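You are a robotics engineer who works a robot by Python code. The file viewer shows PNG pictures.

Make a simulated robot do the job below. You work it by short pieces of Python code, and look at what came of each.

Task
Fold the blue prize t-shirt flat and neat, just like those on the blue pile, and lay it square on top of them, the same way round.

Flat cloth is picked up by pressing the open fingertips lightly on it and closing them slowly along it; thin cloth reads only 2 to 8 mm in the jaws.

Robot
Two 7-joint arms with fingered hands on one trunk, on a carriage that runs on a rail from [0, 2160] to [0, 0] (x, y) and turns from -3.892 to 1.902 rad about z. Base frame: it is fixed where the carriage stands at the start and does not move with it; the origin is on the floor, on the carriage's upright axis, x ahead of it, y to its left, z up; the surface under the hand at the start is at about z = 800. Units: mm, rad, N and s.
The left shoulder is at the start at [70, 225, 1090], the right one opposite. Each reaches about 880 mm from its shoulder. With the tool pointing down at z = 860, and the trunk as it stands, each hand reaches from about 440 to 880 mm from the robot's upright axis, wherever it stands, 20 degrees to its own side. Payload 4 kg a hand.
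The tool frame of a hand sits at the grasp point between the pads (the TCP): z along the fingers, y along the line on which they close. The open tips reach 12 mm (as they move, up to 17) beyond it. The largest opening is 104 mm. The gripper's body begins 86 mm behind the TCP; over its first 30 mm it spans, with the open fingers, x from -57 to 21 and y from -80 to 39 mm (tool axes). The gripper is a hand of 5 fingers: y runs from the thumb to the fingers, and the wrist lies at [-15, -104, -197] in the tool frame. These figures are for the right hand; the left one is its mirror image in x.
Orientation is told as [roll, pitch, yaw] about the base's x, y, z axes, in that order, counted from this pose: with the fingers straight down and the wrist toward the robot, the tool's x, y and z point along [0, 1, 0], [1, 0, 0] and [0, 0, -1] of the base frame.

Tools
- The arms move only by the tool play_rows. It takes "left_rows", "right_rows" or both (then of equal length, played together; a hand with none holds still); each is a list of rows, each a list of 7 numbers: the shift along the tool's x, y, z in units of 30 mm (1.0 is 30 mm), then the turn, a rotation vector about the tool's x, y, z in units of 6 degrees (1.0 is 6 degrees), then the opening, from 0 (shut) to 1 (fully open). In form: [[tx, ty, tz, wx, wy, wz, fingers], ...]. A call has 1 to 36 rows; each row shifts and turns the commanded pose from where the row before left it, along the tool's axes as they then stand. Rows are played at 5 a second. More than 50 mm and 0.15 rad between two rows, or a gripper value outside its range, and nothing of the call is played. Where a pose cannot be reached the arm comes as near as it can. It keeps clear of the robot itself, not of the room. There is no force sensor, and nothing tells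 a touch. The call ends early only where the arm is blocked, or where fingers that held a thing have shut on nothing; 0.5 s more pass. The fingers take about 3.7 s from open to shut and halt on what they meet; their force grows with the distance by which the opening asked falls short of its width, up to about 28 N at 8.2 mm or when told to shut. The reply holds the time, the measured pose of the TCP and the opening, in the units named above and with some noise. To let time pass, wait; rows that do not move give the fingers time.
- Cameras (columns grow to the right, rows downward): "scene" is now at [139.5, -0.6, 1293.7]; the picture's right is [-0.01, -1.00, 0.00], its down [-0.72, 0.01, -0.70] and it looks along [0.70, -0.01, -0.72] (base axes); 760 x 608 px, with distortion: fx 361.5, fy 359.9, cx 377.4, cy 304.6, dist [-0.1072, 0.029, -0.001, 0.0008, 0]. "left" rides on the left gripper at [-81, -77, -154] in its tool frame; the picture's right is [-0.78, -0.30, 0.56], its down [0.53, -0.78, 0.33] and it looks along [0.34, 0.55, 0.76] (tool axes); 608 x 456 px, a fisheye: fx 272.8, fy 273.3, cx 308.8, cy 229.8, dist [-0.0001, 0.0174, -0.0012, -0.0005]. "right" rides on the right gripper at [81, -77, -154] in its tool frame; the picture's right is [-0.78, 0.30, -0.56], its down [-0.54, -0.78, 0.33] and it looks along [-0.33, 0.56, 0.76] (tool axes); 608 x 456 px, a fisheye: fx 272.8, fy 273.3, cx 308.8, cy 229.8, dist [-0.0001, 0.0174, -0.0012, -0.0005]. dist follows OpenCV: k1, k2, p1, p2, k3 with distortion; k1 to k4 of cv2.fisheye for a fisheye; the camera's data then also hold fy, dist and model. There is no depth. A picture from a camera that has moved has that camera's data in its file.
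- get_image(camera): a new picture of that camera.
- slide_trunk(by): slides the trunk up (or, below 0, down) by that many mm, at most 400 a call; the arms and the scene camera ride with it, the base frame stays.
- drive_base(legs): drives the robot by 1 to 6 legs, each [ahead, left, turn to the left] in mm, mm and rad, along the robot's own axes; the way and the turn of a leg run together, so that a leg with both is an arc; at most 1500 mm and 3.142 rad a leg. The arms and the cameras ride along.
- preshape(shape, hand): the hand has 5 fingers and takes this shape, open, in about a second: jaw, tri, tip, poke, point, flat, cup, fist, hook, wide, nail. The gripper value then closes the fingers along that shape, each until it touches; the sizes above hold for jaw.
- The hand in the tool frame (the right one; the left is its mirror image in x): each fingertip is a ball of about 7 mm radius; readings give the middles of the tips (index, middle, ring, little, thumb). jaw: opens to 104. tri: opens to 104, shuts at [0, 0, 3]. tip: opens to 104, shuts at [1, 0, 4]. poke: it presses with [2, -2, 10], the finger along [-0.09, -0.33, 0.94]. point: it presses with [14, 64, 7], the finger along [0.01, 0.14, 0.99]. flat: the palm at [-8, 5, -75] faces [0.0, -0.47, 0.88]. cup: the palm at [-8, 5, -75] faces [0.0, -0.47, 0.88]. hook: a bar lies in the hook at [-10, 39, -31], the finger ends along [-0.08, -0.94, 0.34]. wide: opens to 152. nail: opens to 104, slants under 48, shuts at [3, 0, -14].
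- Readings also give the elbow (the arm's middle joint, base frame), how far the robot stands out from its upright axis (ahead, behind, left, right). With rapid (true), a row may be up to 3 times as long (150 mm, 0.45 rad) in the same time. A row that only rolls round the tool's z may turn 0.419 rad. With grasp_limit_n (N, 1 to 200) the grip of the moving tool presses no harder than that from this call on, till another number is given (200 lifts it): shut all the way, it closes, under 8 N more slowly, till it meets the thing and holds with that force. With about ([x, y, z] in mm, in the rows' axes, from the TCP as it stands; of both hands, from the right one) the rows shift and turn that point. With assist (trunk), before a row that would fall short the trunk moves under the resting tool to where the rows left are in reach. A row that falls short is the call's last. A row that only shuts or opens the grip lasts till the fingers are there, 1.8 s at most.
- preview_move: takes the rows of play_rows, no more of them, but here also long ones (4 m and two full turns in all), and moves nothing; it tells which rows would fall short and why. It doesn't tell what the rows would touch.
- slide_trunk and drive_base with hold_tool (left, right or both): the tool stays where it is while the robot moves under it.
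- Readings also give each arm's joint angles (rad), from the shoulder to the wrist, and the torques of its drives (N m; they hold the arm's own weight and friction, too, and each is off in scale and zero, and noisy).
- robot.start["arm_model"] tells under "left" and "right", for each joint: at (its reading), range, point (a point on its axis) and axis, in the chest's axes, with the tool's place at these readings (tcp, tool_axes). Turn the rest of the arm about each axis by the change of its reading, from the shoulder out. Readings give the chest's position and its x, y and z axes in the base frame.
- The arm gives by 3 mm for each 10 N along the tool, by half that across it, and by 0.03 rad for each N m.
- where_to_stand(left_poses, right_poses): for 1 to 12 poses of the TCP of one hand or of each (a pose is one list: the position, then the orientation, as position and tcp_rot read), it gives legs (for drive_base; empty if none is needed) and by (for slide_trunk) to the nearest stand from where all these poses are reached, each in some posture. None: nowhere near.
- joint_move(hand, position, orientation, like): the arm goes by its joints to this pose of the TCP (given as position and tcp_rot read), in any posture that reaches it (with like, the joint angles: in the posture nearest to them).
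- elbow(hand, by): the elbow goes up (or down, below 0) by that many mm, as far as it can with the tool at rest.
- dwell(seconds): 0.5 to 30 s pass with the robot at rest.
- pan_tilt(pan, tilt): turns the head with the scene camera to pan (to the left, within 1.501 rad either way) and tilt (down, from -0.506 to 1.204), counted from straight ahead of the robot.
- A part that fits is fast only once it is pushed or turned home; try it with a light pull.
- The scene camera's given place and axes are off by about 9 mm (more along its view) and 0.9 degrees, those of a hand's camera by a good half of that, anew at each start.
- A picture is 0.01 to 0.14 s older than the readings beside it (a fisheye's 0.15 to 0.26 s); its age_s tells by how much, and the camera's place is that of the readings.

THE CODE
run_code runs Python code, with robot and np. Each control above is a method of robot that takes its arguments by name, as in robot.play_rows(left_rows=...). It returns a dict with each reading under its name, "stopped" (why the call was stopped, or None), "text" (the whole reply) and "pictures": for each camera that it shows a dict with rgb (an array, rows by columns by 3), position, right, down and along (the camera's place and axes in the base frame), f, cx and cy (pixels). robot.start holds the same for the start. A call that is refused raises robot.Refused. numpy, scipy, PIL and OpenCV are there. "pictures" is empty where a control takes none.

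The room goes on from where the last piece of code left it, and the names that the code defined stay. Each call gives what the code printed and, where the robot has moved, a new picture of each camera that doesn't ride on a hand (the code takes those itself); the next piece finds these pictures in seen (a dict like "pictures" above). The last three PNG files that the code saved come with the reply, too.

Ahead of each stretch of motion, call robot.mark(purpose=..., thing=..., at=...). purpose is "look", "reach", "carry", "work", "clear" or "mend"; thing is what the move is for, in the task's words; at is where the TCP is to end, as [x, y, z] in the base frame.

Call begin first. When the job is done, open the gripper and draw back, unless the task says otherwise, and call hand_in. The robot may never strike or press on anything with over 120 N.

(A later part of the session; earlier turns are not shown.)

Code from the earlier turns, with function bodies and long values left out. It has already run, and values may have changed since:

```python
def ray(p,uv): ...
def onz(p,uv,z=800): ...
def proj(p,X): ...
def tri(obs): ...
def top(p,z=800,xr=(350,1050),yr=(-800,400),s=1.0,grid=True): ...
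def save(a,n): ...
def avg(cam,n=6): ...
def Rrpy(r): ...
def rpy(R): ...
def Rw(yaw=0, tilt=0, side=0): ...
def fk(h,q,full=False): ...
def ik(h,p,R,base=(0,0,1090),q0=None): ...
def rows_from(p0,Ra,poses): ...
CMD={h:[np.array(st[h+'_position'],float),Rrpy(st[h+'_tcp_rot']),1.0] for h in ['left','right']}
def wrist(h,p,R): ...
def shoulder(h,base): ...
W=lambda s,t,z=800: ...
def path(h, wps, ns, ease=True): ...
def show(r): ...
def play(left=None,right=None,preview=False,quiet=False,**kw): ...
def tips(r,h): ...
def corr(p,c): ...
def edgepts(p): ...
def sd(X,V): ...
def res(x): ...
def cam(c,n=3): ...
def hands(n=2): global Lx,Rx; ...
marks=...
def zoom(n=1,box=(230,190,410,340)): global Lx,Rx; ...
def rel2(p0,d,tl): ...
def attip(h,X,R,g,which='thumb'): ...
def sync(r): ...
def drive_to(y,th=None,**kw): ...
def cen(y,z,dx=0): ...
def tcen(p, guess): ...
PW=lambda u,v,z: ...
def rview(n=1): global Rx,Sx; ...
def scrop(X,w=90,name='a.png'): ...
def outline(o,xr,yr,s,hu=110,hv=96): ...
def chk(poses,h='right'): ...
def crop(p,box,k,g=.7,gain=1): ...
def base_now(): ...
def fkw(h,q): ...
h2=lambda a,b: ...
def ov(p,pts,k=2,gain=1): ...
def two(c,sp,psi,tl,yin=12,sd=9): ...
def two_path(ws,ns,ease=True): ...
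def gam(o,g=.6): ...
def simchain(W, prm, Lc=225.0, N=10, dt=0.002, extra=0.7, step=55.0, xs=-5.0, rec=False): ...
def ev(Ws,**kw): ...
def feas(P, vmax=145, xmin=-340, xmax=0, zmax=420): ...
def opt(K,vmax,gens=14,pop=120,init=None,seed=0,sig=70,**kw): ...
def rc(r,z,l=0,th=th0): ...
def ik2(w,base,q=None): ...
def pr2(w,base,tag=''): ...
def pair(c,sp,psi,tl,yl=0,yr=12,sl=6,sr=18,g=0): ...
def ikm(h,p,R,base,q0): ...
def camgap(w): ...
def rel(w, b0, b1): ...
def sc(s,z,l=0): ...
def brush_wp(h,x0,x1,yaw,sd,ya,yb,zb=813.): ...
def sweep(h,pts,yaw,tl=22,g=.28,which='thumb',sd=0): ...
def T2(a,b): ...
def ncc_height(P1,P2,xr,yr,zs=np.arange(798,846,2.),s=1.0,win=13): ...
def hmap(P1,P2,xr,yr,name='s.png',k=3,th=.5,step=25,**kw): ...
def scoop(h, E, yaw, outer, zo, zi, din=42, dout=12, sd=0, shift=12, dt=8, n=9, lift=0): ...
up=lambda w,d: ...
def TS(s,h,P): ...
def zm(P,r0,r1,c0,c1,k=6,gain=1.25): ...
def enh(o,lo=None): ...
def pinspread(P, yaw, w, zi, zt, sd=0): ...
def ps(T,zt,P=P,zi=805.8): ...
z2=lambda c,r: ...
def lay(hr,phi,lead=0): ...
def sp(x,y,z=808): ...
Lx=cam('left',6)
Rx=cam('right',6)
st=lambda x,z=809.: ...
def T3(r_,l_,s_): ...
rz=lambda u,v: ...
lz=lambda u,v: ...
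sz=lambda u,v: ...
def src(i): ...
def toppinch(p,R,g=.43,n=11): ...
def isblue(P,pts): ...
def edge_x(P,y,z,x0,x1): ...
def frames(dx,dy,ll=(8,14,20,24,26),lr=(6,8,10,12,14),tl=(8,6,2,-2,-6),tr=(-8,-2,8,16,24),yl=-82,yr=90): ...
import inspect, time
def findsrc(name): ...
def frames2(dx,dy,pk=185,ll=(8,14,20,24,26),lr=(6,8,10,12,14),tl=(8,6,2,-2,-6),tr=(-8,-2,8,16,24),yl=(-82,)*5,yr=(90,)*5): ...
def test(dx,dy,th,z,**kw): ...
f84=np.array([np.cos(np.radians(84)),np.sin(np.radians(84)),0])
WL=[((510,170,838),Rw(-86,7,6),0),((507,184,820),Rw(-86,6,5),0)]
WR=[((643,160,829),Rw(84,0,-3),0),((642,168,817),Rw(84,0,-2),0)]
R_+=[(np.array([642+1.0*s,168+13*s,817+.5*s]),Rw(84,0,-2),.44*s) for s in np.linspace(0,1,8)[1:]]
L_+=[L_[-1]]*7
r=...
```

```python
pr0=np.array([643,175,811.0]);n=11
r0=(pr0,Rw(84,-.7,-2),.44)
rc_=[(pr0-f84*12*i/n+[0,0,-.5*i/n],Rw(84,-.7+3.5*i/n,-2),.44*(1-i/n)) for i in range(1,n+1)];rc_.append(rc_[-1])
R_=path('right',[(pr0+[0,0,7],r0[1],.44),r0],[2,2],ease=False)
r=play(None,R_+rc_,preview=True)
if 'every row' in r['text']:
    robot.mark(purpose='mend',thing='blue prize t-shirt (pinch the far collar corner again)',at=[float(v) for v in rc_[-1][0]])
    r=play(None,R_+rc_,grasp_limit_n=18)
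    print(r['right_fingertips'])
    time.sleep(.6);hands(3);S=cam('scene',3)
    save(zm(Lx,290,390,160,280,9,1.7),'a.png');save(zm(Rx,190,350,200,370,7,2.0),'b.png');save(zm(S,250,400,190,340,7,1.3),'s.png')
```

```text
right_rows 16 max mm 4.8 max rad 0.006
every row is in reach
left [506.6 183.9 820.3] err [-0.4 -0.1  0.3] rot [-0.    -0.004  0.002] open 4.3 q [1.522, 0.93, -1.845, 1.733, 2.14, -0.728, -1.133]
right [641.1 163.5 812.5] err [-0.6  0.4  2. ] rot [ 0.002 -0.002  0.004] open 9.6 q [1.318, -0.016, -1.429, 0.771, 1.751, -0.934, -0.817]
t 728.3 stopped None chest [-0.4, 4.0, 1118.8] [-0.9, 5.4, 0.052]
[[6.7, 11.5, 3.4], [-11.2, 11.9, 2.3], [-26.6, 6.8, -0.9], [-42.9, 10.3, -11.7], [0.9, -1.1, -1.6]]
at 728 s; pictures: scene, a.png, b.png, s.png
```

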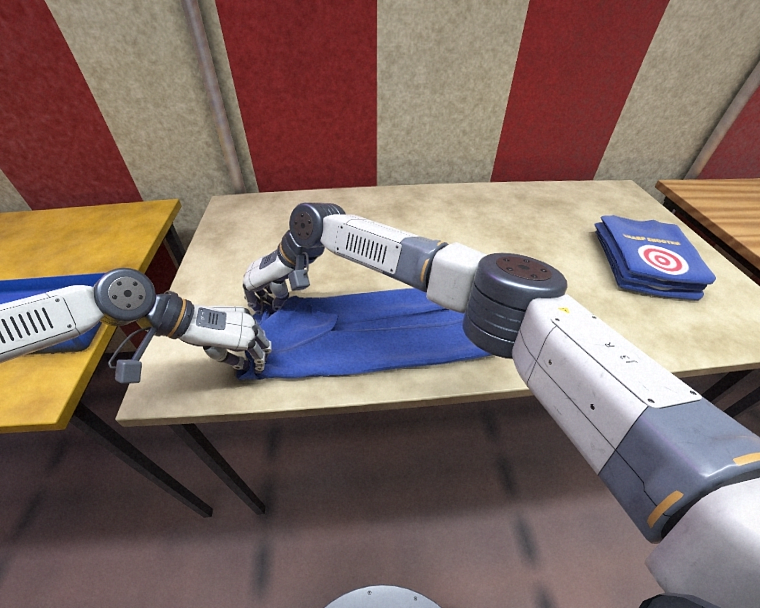

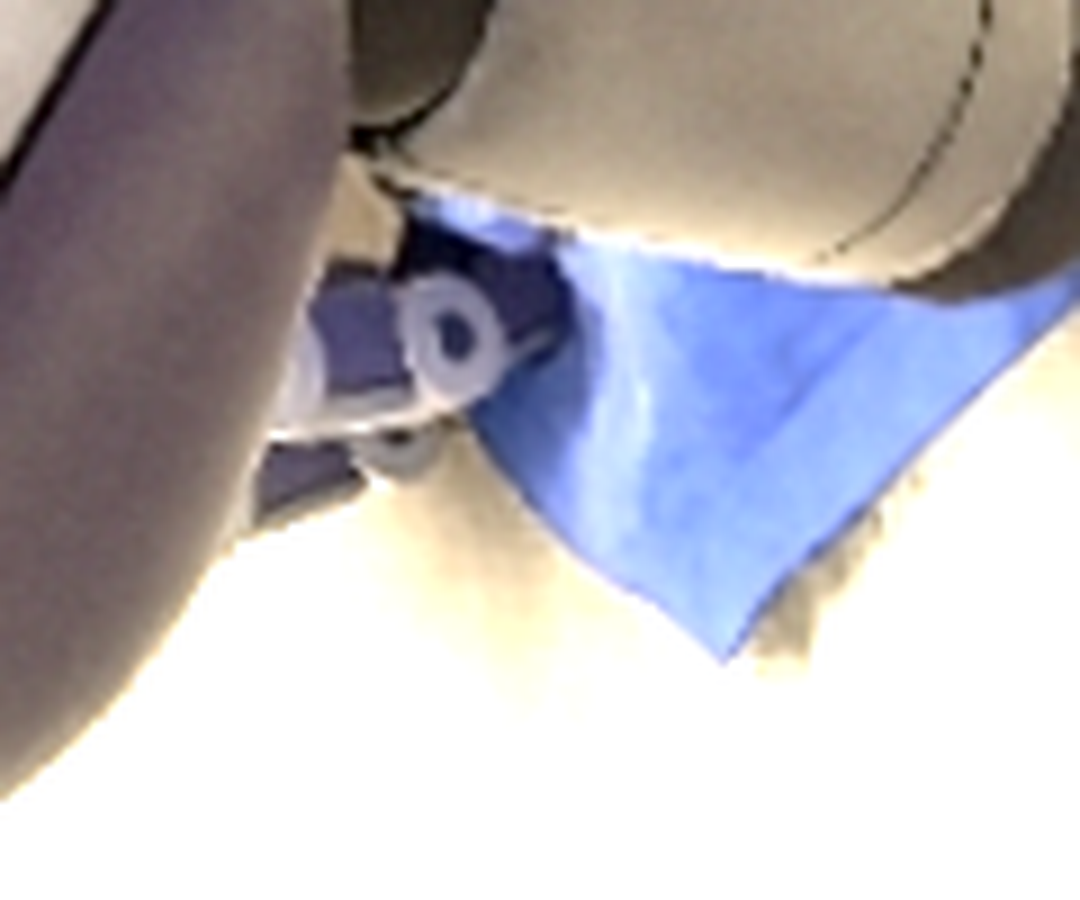

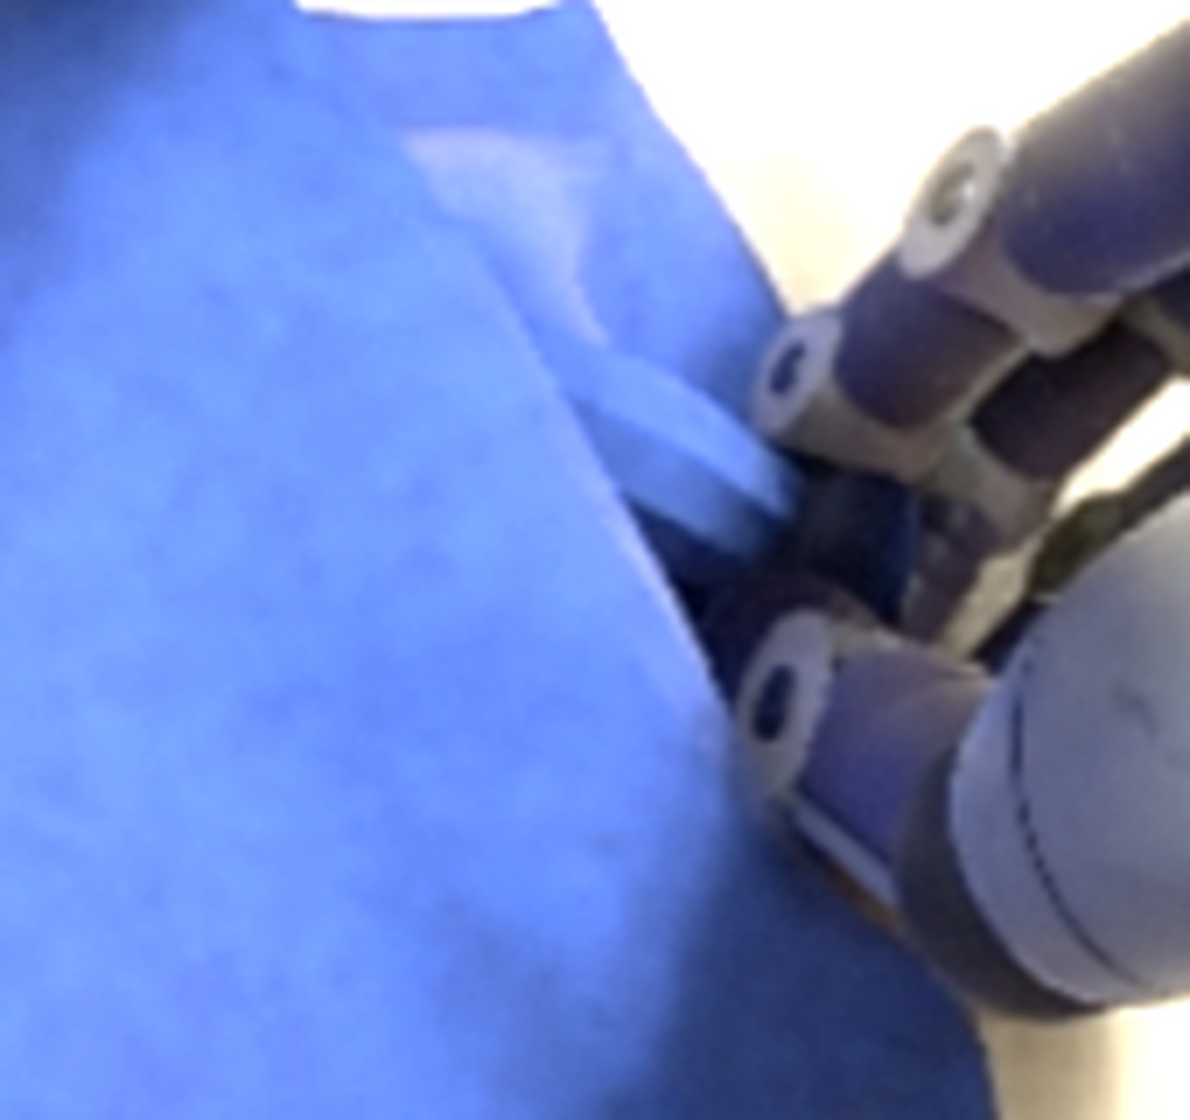

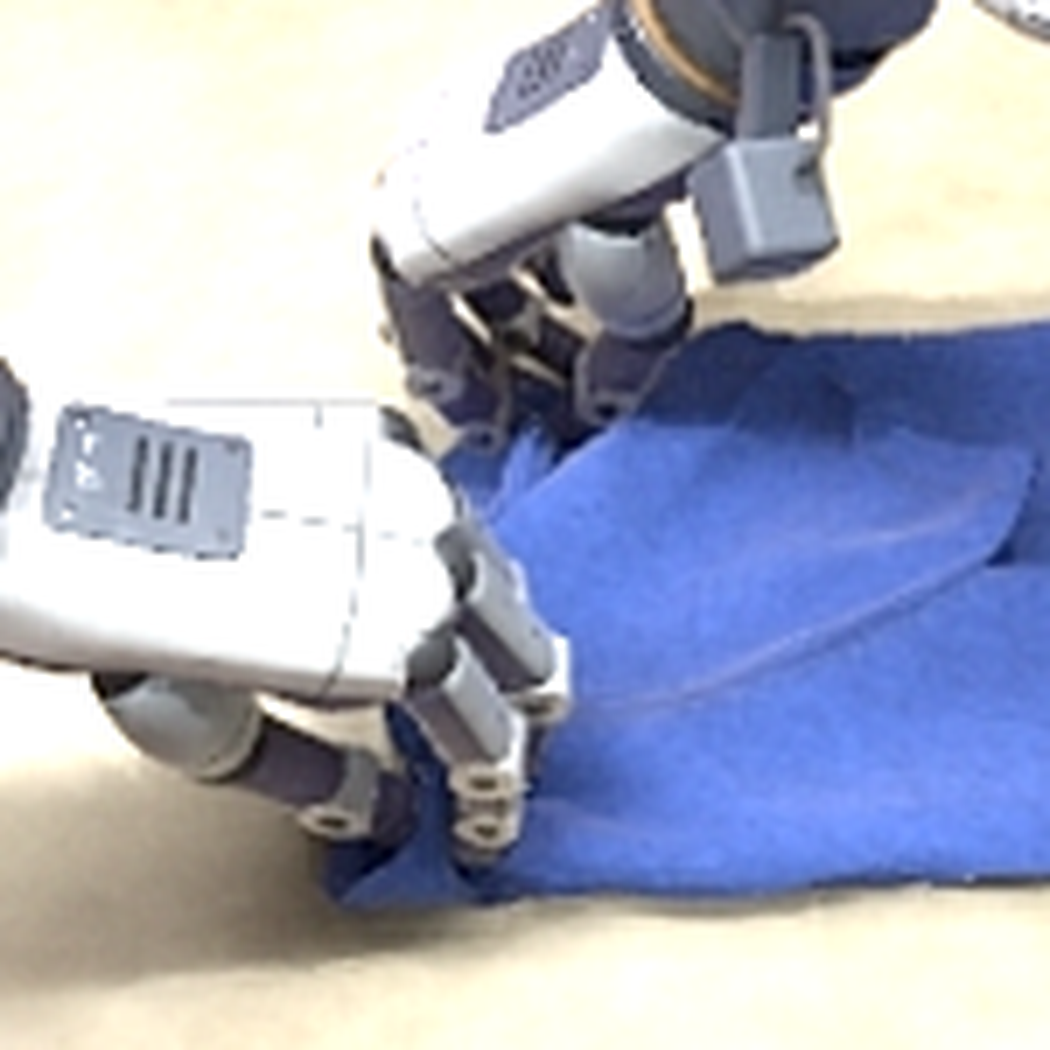

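```python
WL=[((506,172,839),Rw(-86,7,6),0),((505,124,882),Rw(-86,10,9),0)]
WR=[((643,161,828),Rw(84,2,-3),0),((650,124,866),Rw(84,3,-5),0)]
L_=path('left',WL,[3,4]);R_=path('right',WR,[3,4])
r=play(L_,R_,preview=True)
if 'every row' in r['text']:
    robot.mark(purpose='work',thing='blue prize t-shirt (fold the collar half over the hem half)',at=[535,-190,835])
    r=play(L_,R_,grasp_limit_n=18)
    print(r['left_fingertips'],r['right_fingertips'])
    time.sleep(.6);hands(4);S=cam('scene',3)
    save(top(S,812,(420,800),(-330,300),2),'s.png')
```

```text
left_rows 7 max mm 22.3 max rad 0.022
right_rows 7 max mm 19.4 max rad 0.012
every row is in reach
left [505.2 124.2 881.5] err [ 0.2  0.2 -0.5] rot [-0.001 -0.     0.002] open 4.3 q [1.609, 0.887, -1.822, 1.859, 2.058, -0.628, -0.934]
right [649.9 124.2 865.4] err [-0.1  0.2 -0.6] rot [0.002 0.003 0.005] open 4.6 q [1.377, 0.131, -1.408, 0.969, 1.716, -0.965, -0.742]
t 730.4 stopped None chest [0.1, 4.5, 1124.0] [-0.9, 5.5, 0.052]
[[-7.7, 10.5, 4.3], [9.7, 8.8, 4.2], [28.5, 3.9, 1.1], [42.2, 6.3, -11.4], [-1.6, -2.7, -0.3]] [[5.3, 12.2, 4.2], [-10.4, 9.7, 4.4], [-27.2, 4.7, -0.1], [-42.2, 7.0, -11.1], [1.3, -0.9, 0.4]]
at 730 s; pictures: scene, a.png, b.png, s.png
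```

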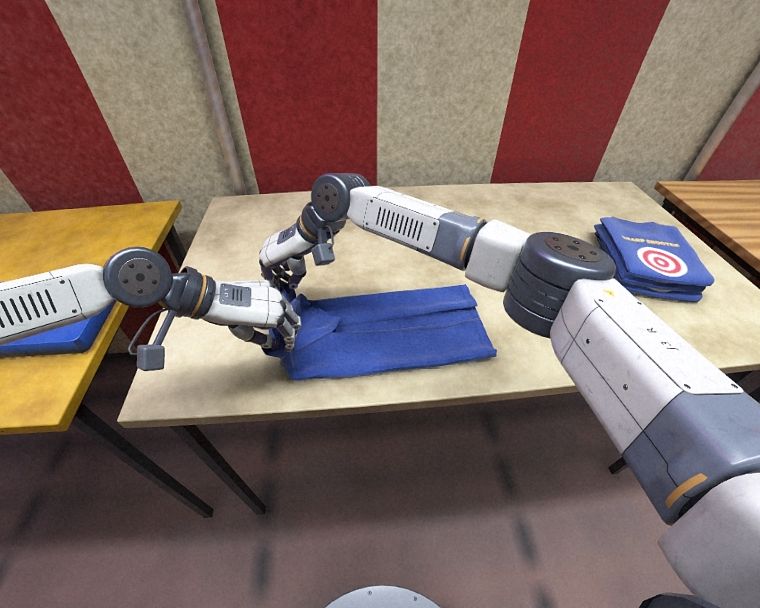

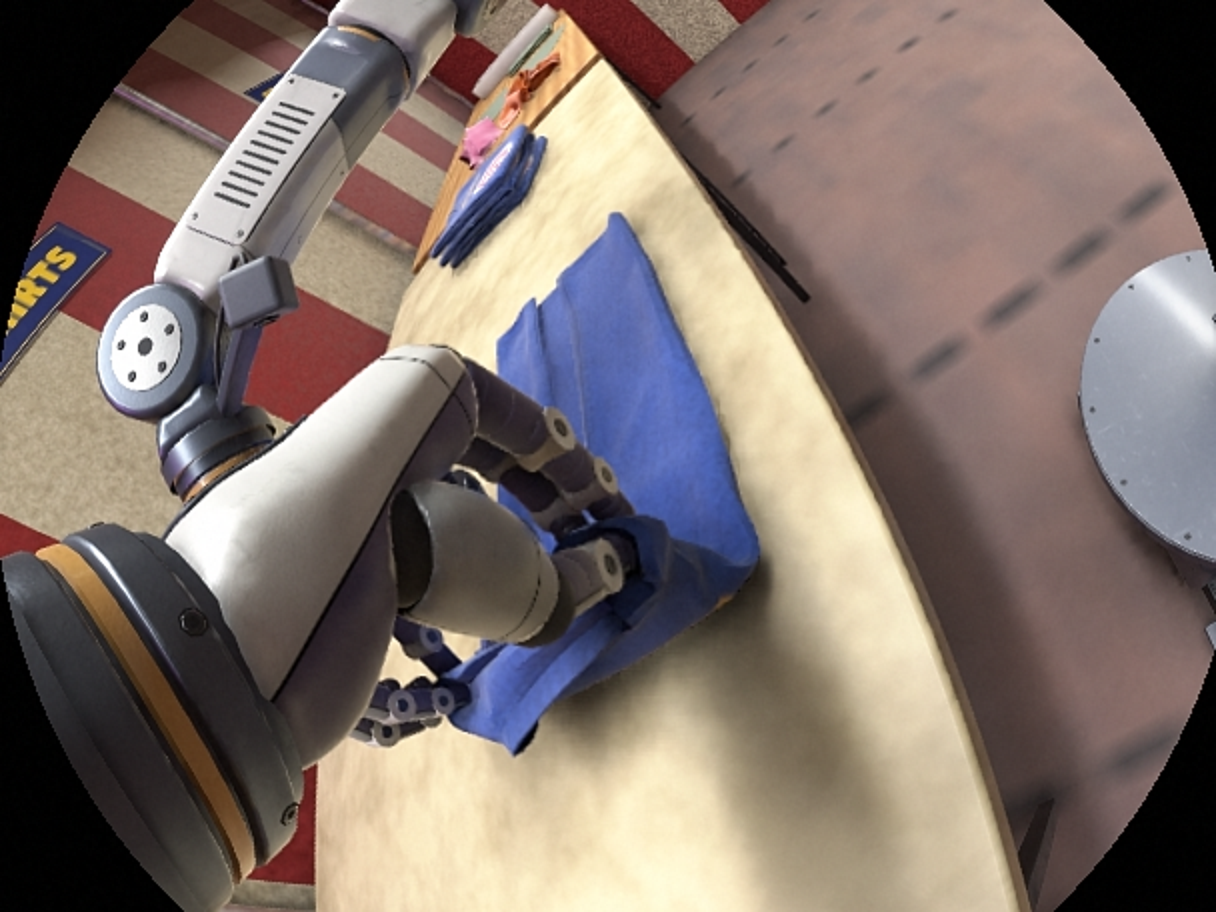

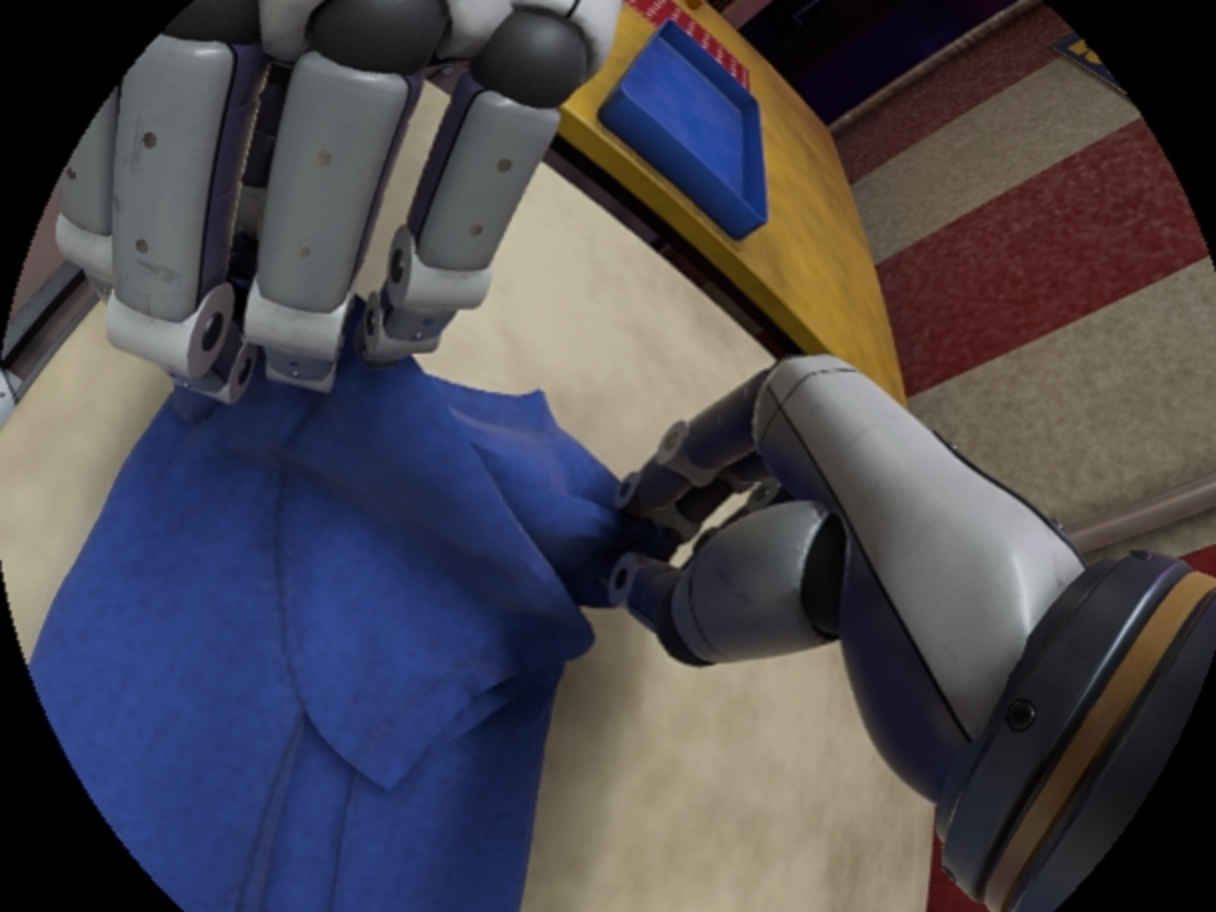

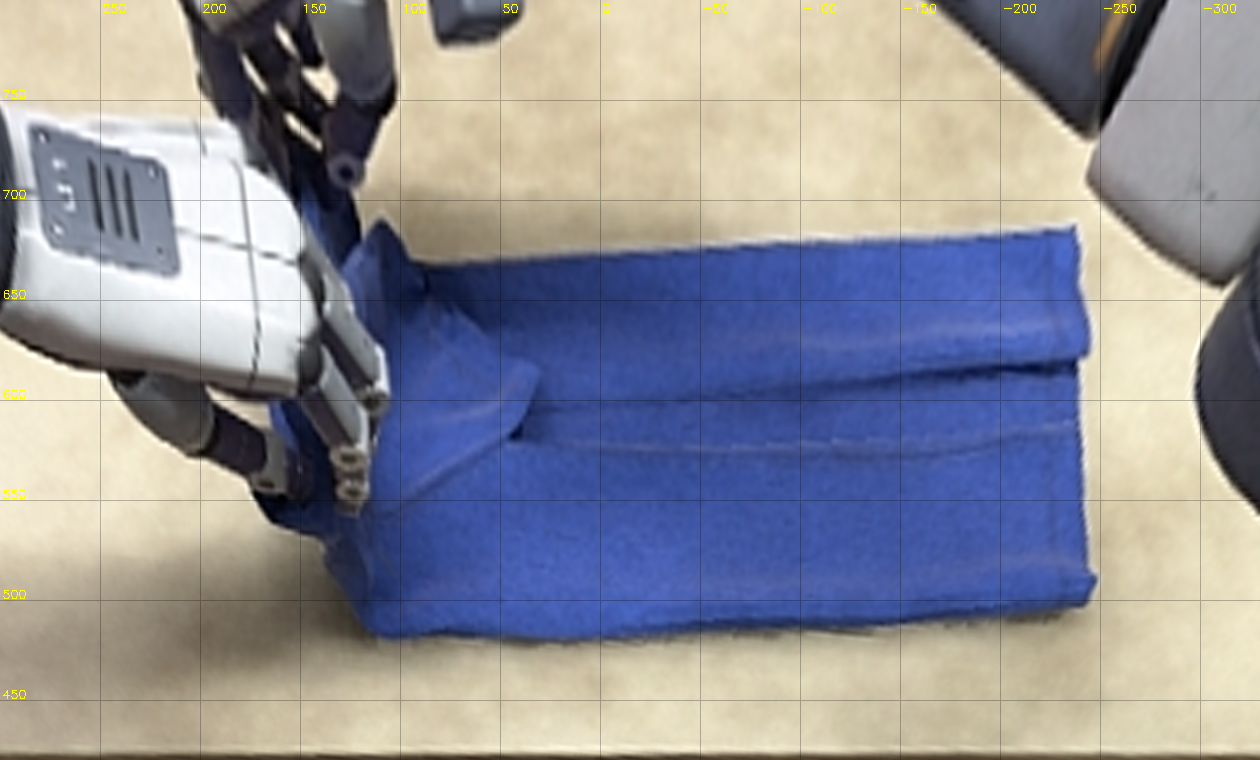

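```python
def hgap(w):
    # clearance: right camera centre to a rough hull of the left hand
    pts=np.array([[x,y,z] for x in (-20,0,20,40,57) for y,z in [(10,0),(35,-15),(52,-38),(47,-60),(39,-86),(10,-116),(-30,-150),(-70,-180)]],float)
    P_=w[0][0]+pts@w[0][1].T;c=w[1][0]+w[1][1]@[81,-77,-154]
    return np.linalg.norm(P_-c,axis=1).min()
print(hgap((CMD['left'],CMD['right'])))
FL=[((505,75,932),Rw(-86,11,11),0),((506,18,974),Rw(-86,12,13),0),((509,-30,970),Rw(-86,12,14),0),((513,-92,918),Rw(-86,11,16),0),((517,-150,865),Rw(-86,10,17),0),((520,-188,834),Rw(-86,10,18),0)]
FR=[((655,80,910),Rw(85,6,-7),0),((658,26,950),Rw(86,9,-8),0),((661,-18,946),Rw(87,12,-9),0),((665,-75,900),Rw(88,16,-10),0),((668,-127,856),Rw(88,20,-11),0),((671,-160,832),Rw(88,22,-12),0)]
ns=[3,3,2,3,3,3]
L_=path('left',FL,ns);R_=path('right',FR,ns)
print([round(hgap(w)) for w in zip(L_,R_)])
r=play(L_,R_,preview=True)
if 'every row' in r['text']:
    L_=path('left',FL[:2],[3,4]);R_=path('right',FR[:2],[3,4])
    r=play(L_,R_,grasp_limit_n=18)
    print(r['left_fingertips'],r['right_fingertips'])
    time.sleep(.6);hands(4);S=cam('scene',3)
    save(zm(S,200,400,240,520,4.5 if False else 4,1.3),'s.png')
```

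```text
61.426258124128836
[61, 60, 60, 59, 59, 60, 60, 61, 61, 62, 62, 62, 62, 62, 61, 60, 60]
left_rows 17 max mm 31.9 max rad 0.014
right_rows 17 max mm 28.8 max rad 0.031
every row is in reach
left [506.1  17.5 973.8] err [ 0.1 -0.5 -0.2] rot [0.    0.002 0.005] open 4.3 q [1.836, 0.654, -1.84, 1.904, 1.901, -0.532, -0.497]
right [657.4  26.1 950.1] err [-0.6  0.1  0.1] rot [-0.002  0.006  0.004] open 4.1 q [1.41, 0.419, -1.265, 1.21, 1.799, -1.056, -0.82]
t 732.3 stopped None chest [-0.1, 4.4, 1124.3] [-0.9, 5.5, 0.052]
[[-7.7, 10.5, 4.3], [9.7, 8.8, 4.2], [28.5, 3.9, 1.1], [42.2, 6.3, -11.4], [-1.6, -2.7, -0.3]] [[6.7, 10.6, 4.1], [-11.6, 8.0, 2.4], [-26.5, 3.8, -0.3], [-43.4, 5.8, -12.2], [2.1, -0.6, -0.3]]
at 733 s; pictures: scene, a.png, b.png, s.png
```

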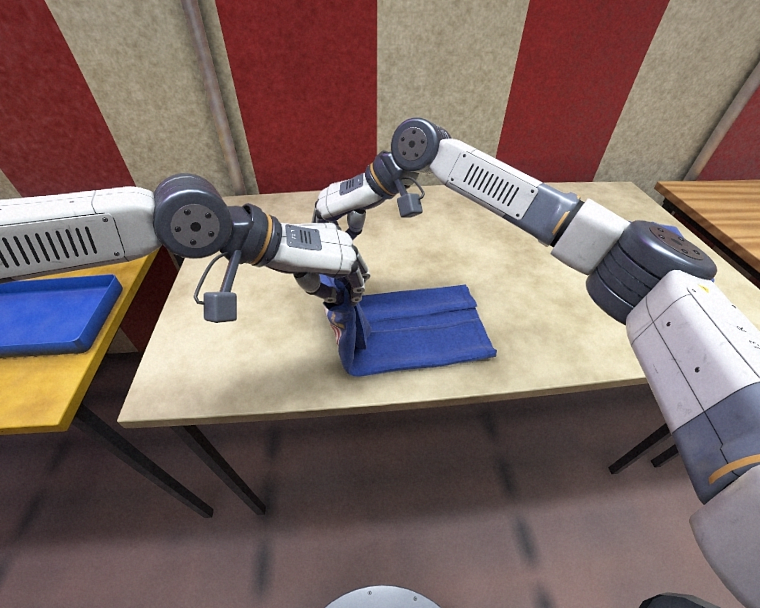

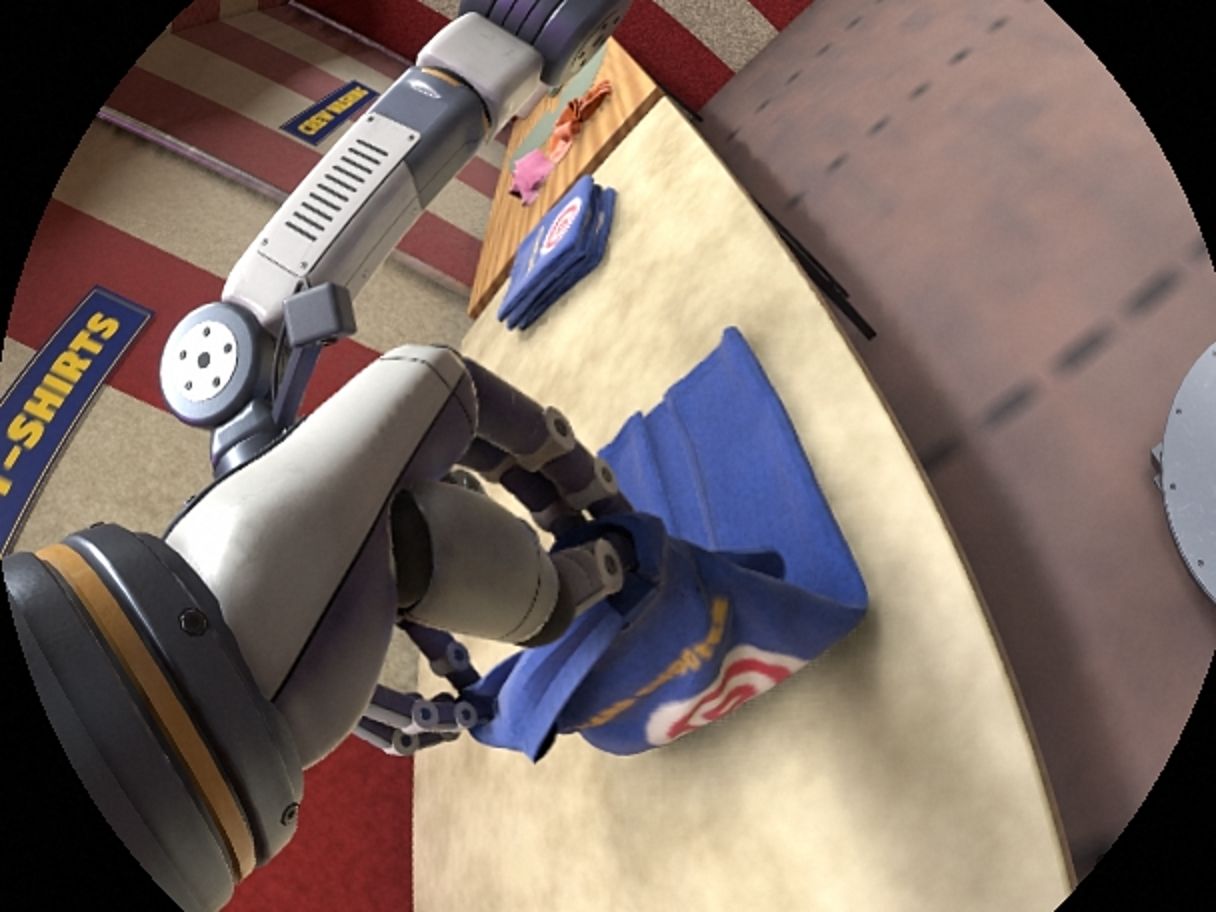

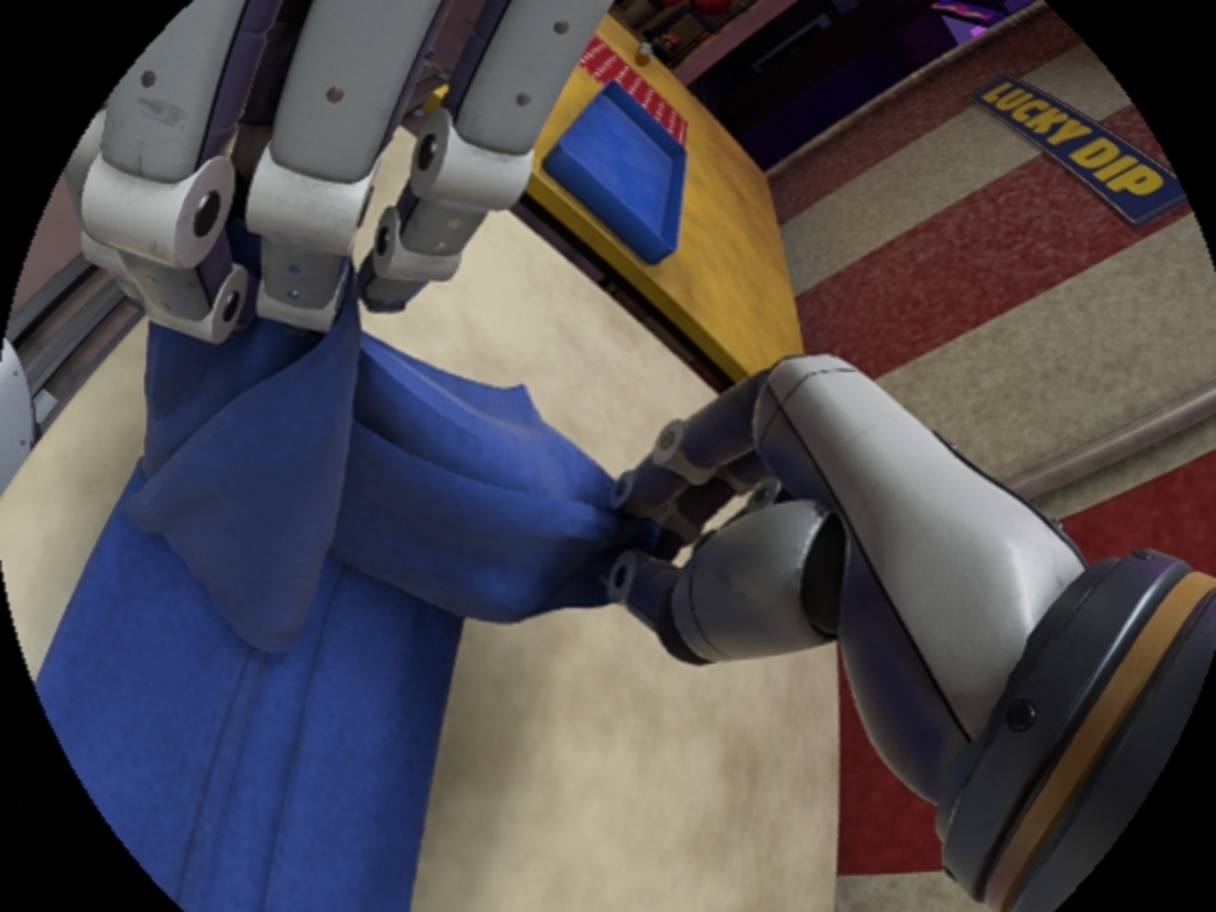

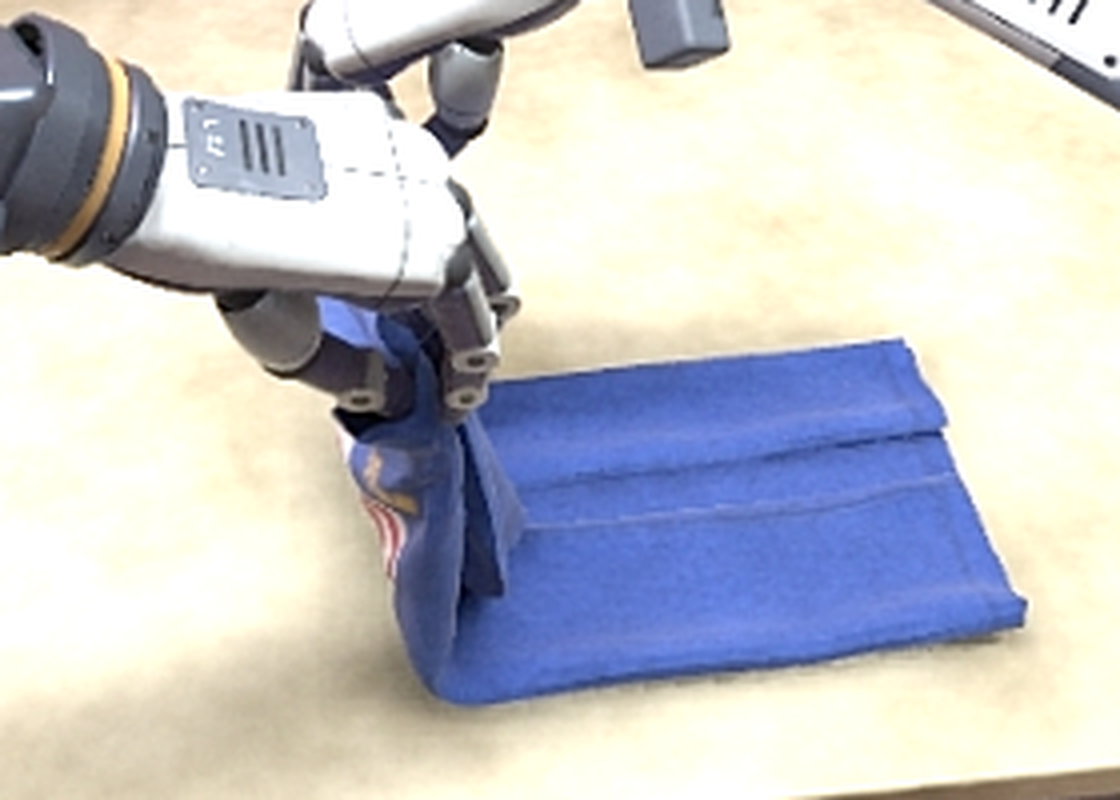

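```python
print(T3((66,259),(391,283),(365.8,349)))
print(T3((140,326),None,(371,333)))
print('bend near',T3(None,(433,303),(353,375.5)))
save(top(S,812,(420,800),(-330,200),2.4),'s.png');save(zm(Rx,150,350,40,330,4,1.9),'b.png');save(zm(Lx,240,390,220,450,5,1.5),'a.png')
```

```text
(array([507. , -11.9, 848.1]), array([2.1, 2.7, 1.8]))
(array([587.7, -24.7, 793.8]), array([3.4, 3.4]))
bend near (array([491.1,  12.3, 794.6]), array([1.6, 1.6]))
at 733 s; pictures: s.png, b.png, a.png
```

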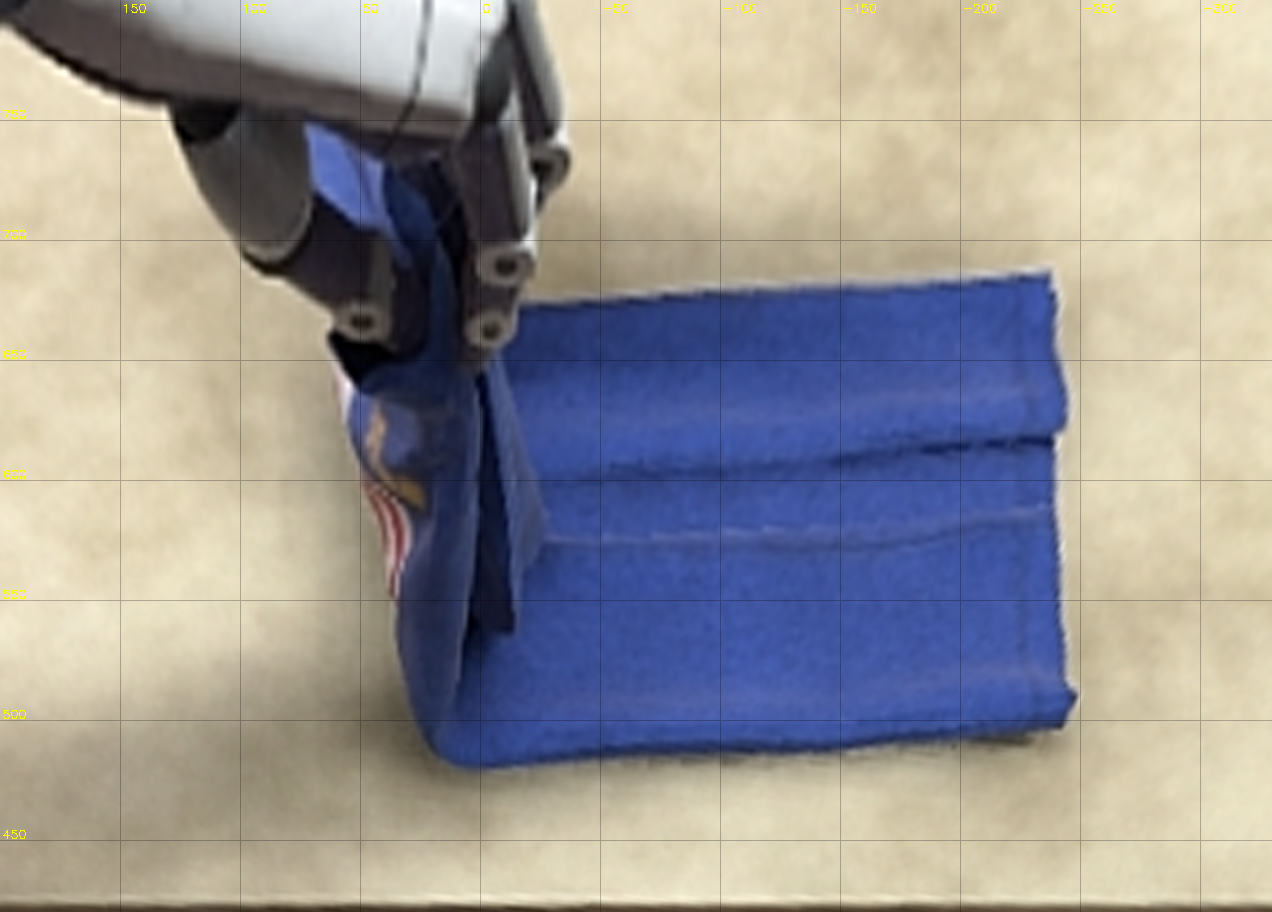

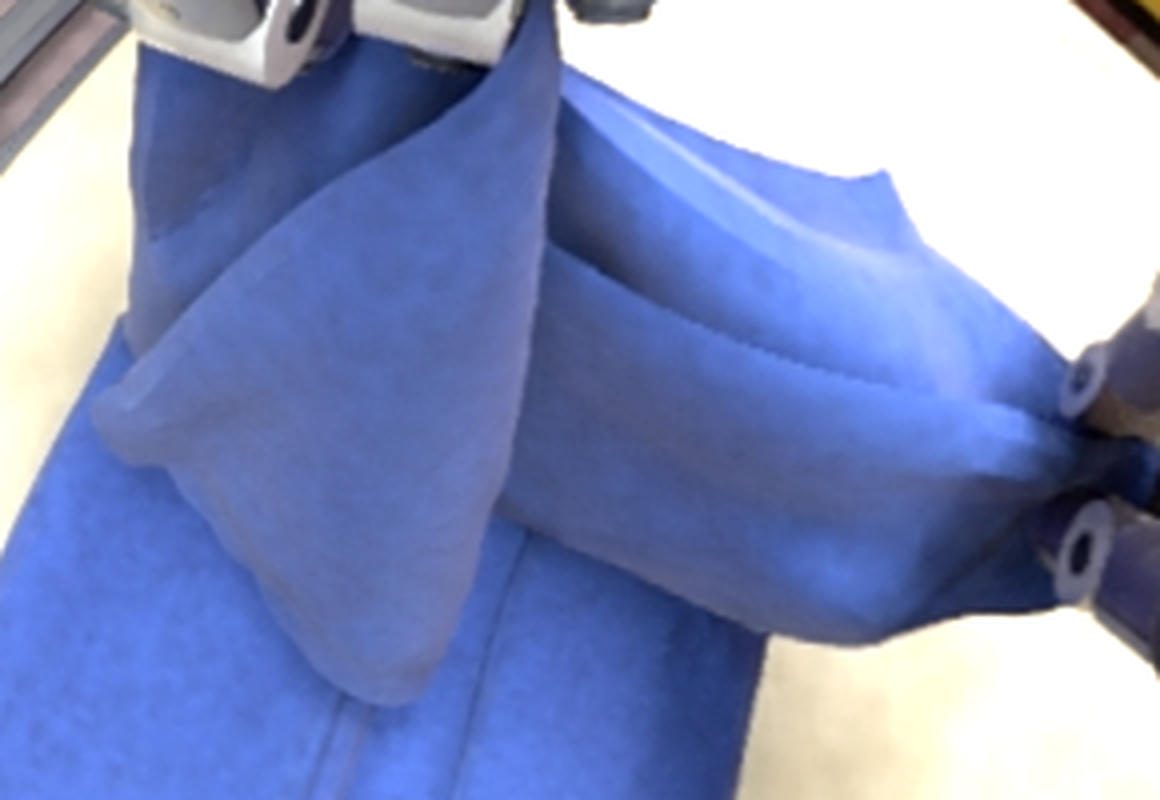

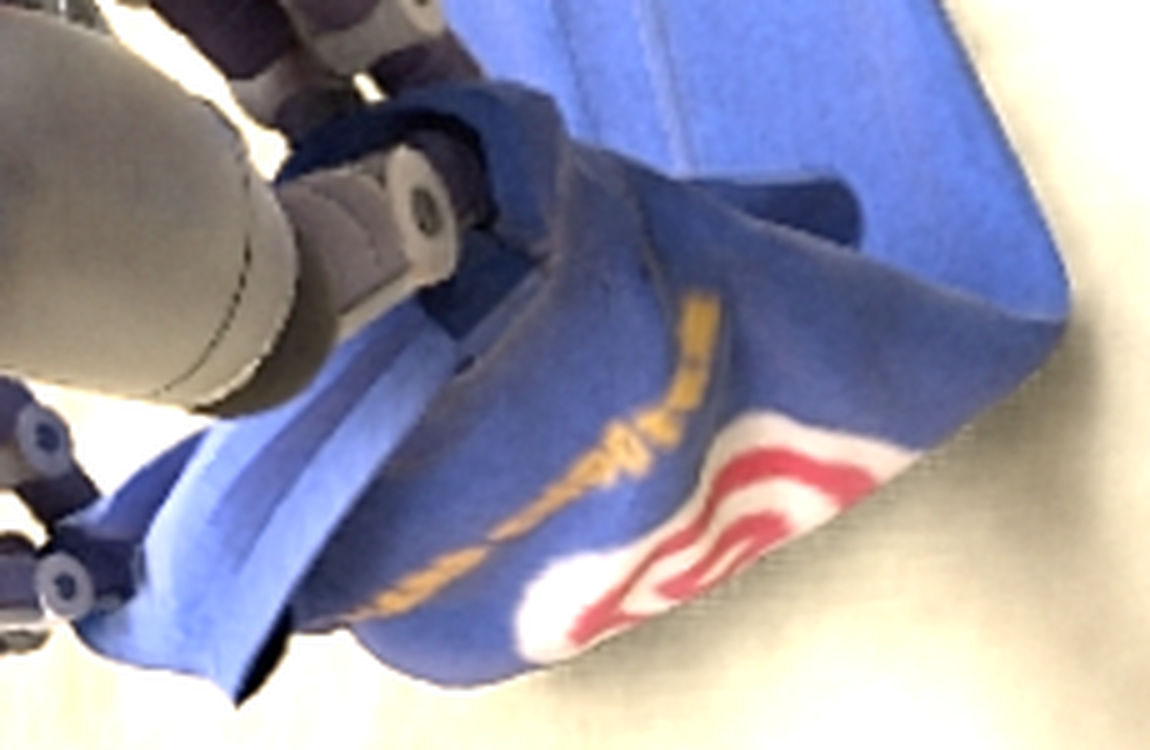

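```python
FL=[((504,-28,972),Rw(-86,12,14),0),((506,-92,922),Rw(-86,10,16),0),((510,-152,866),Rw(-86,8,17),0)]
FR=[((664,-17,947),Rw(87,12,-9),0),((669,-75,902),Rw(88,16,-10),0),((672,-127,856),Rw(88,20,-11),0)]
ns=[3,4,4]
L_=path('left',FL,ns);R_=path('right',FR,ns)
print([round(hgap(w)) for w in zip(L_,R_)])
r=play(L_,R_,preview=True)
if 'every row' in r['text']:
    r=play(L_,R_,grasp_limit_n=18)
    print(r['left_fingertips'],r['right_fingertips'])
    time.sleep(.6);hands(4);S=cam('scene',3)
    save(top(S,818,(420,800),(-330,120),2.6),'s.png')
```

```text
[60, 61, 62, 61, 61, 61, 61, 60, 59, 59, 58]
left_rows 11 max mm 26.3 max rad 0.014
right_rows 11 max mm 23.6 max rad 0.022
every row is in reach
left [ 510.2 -152.   866. ] err [0.2 0.  0. ] rot [-0.    -0.001  0.   ] open 4.3 q [1.749, 0.079, -2.023, 1.627, 1.215, -0.356, 0.257]
right [ 671.8 -127.8  855.8] err [-0.2 -0.8 -0.2] rot [-0.002  0.003  0.004] open 4.1 q [1.103, 0.677, -1.068, 1.126, 2.072, -1.066, -1.407]
t 735.9 stopped None chest [-0.1, 4.2, 1124.2] [-0.9, 5.4, 0.052]
[[-7.7, 10.5, 4.3], [9.7, 8.8, 4.2], [28.5, 3.9, 1.1], [42.2, 6.3, -11.4], [-1.6, -2.7, -0.3]] [[6.7, 10.6, 4.1], [-11.6, 8.0, 2.4], [-26.5, 3.8, -0.3], [-43.4, 5.8, -12.2], [2.1, -0.6, -0.3]]
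at 739 s; pictures: scene, a.png, b.png, s.png
```

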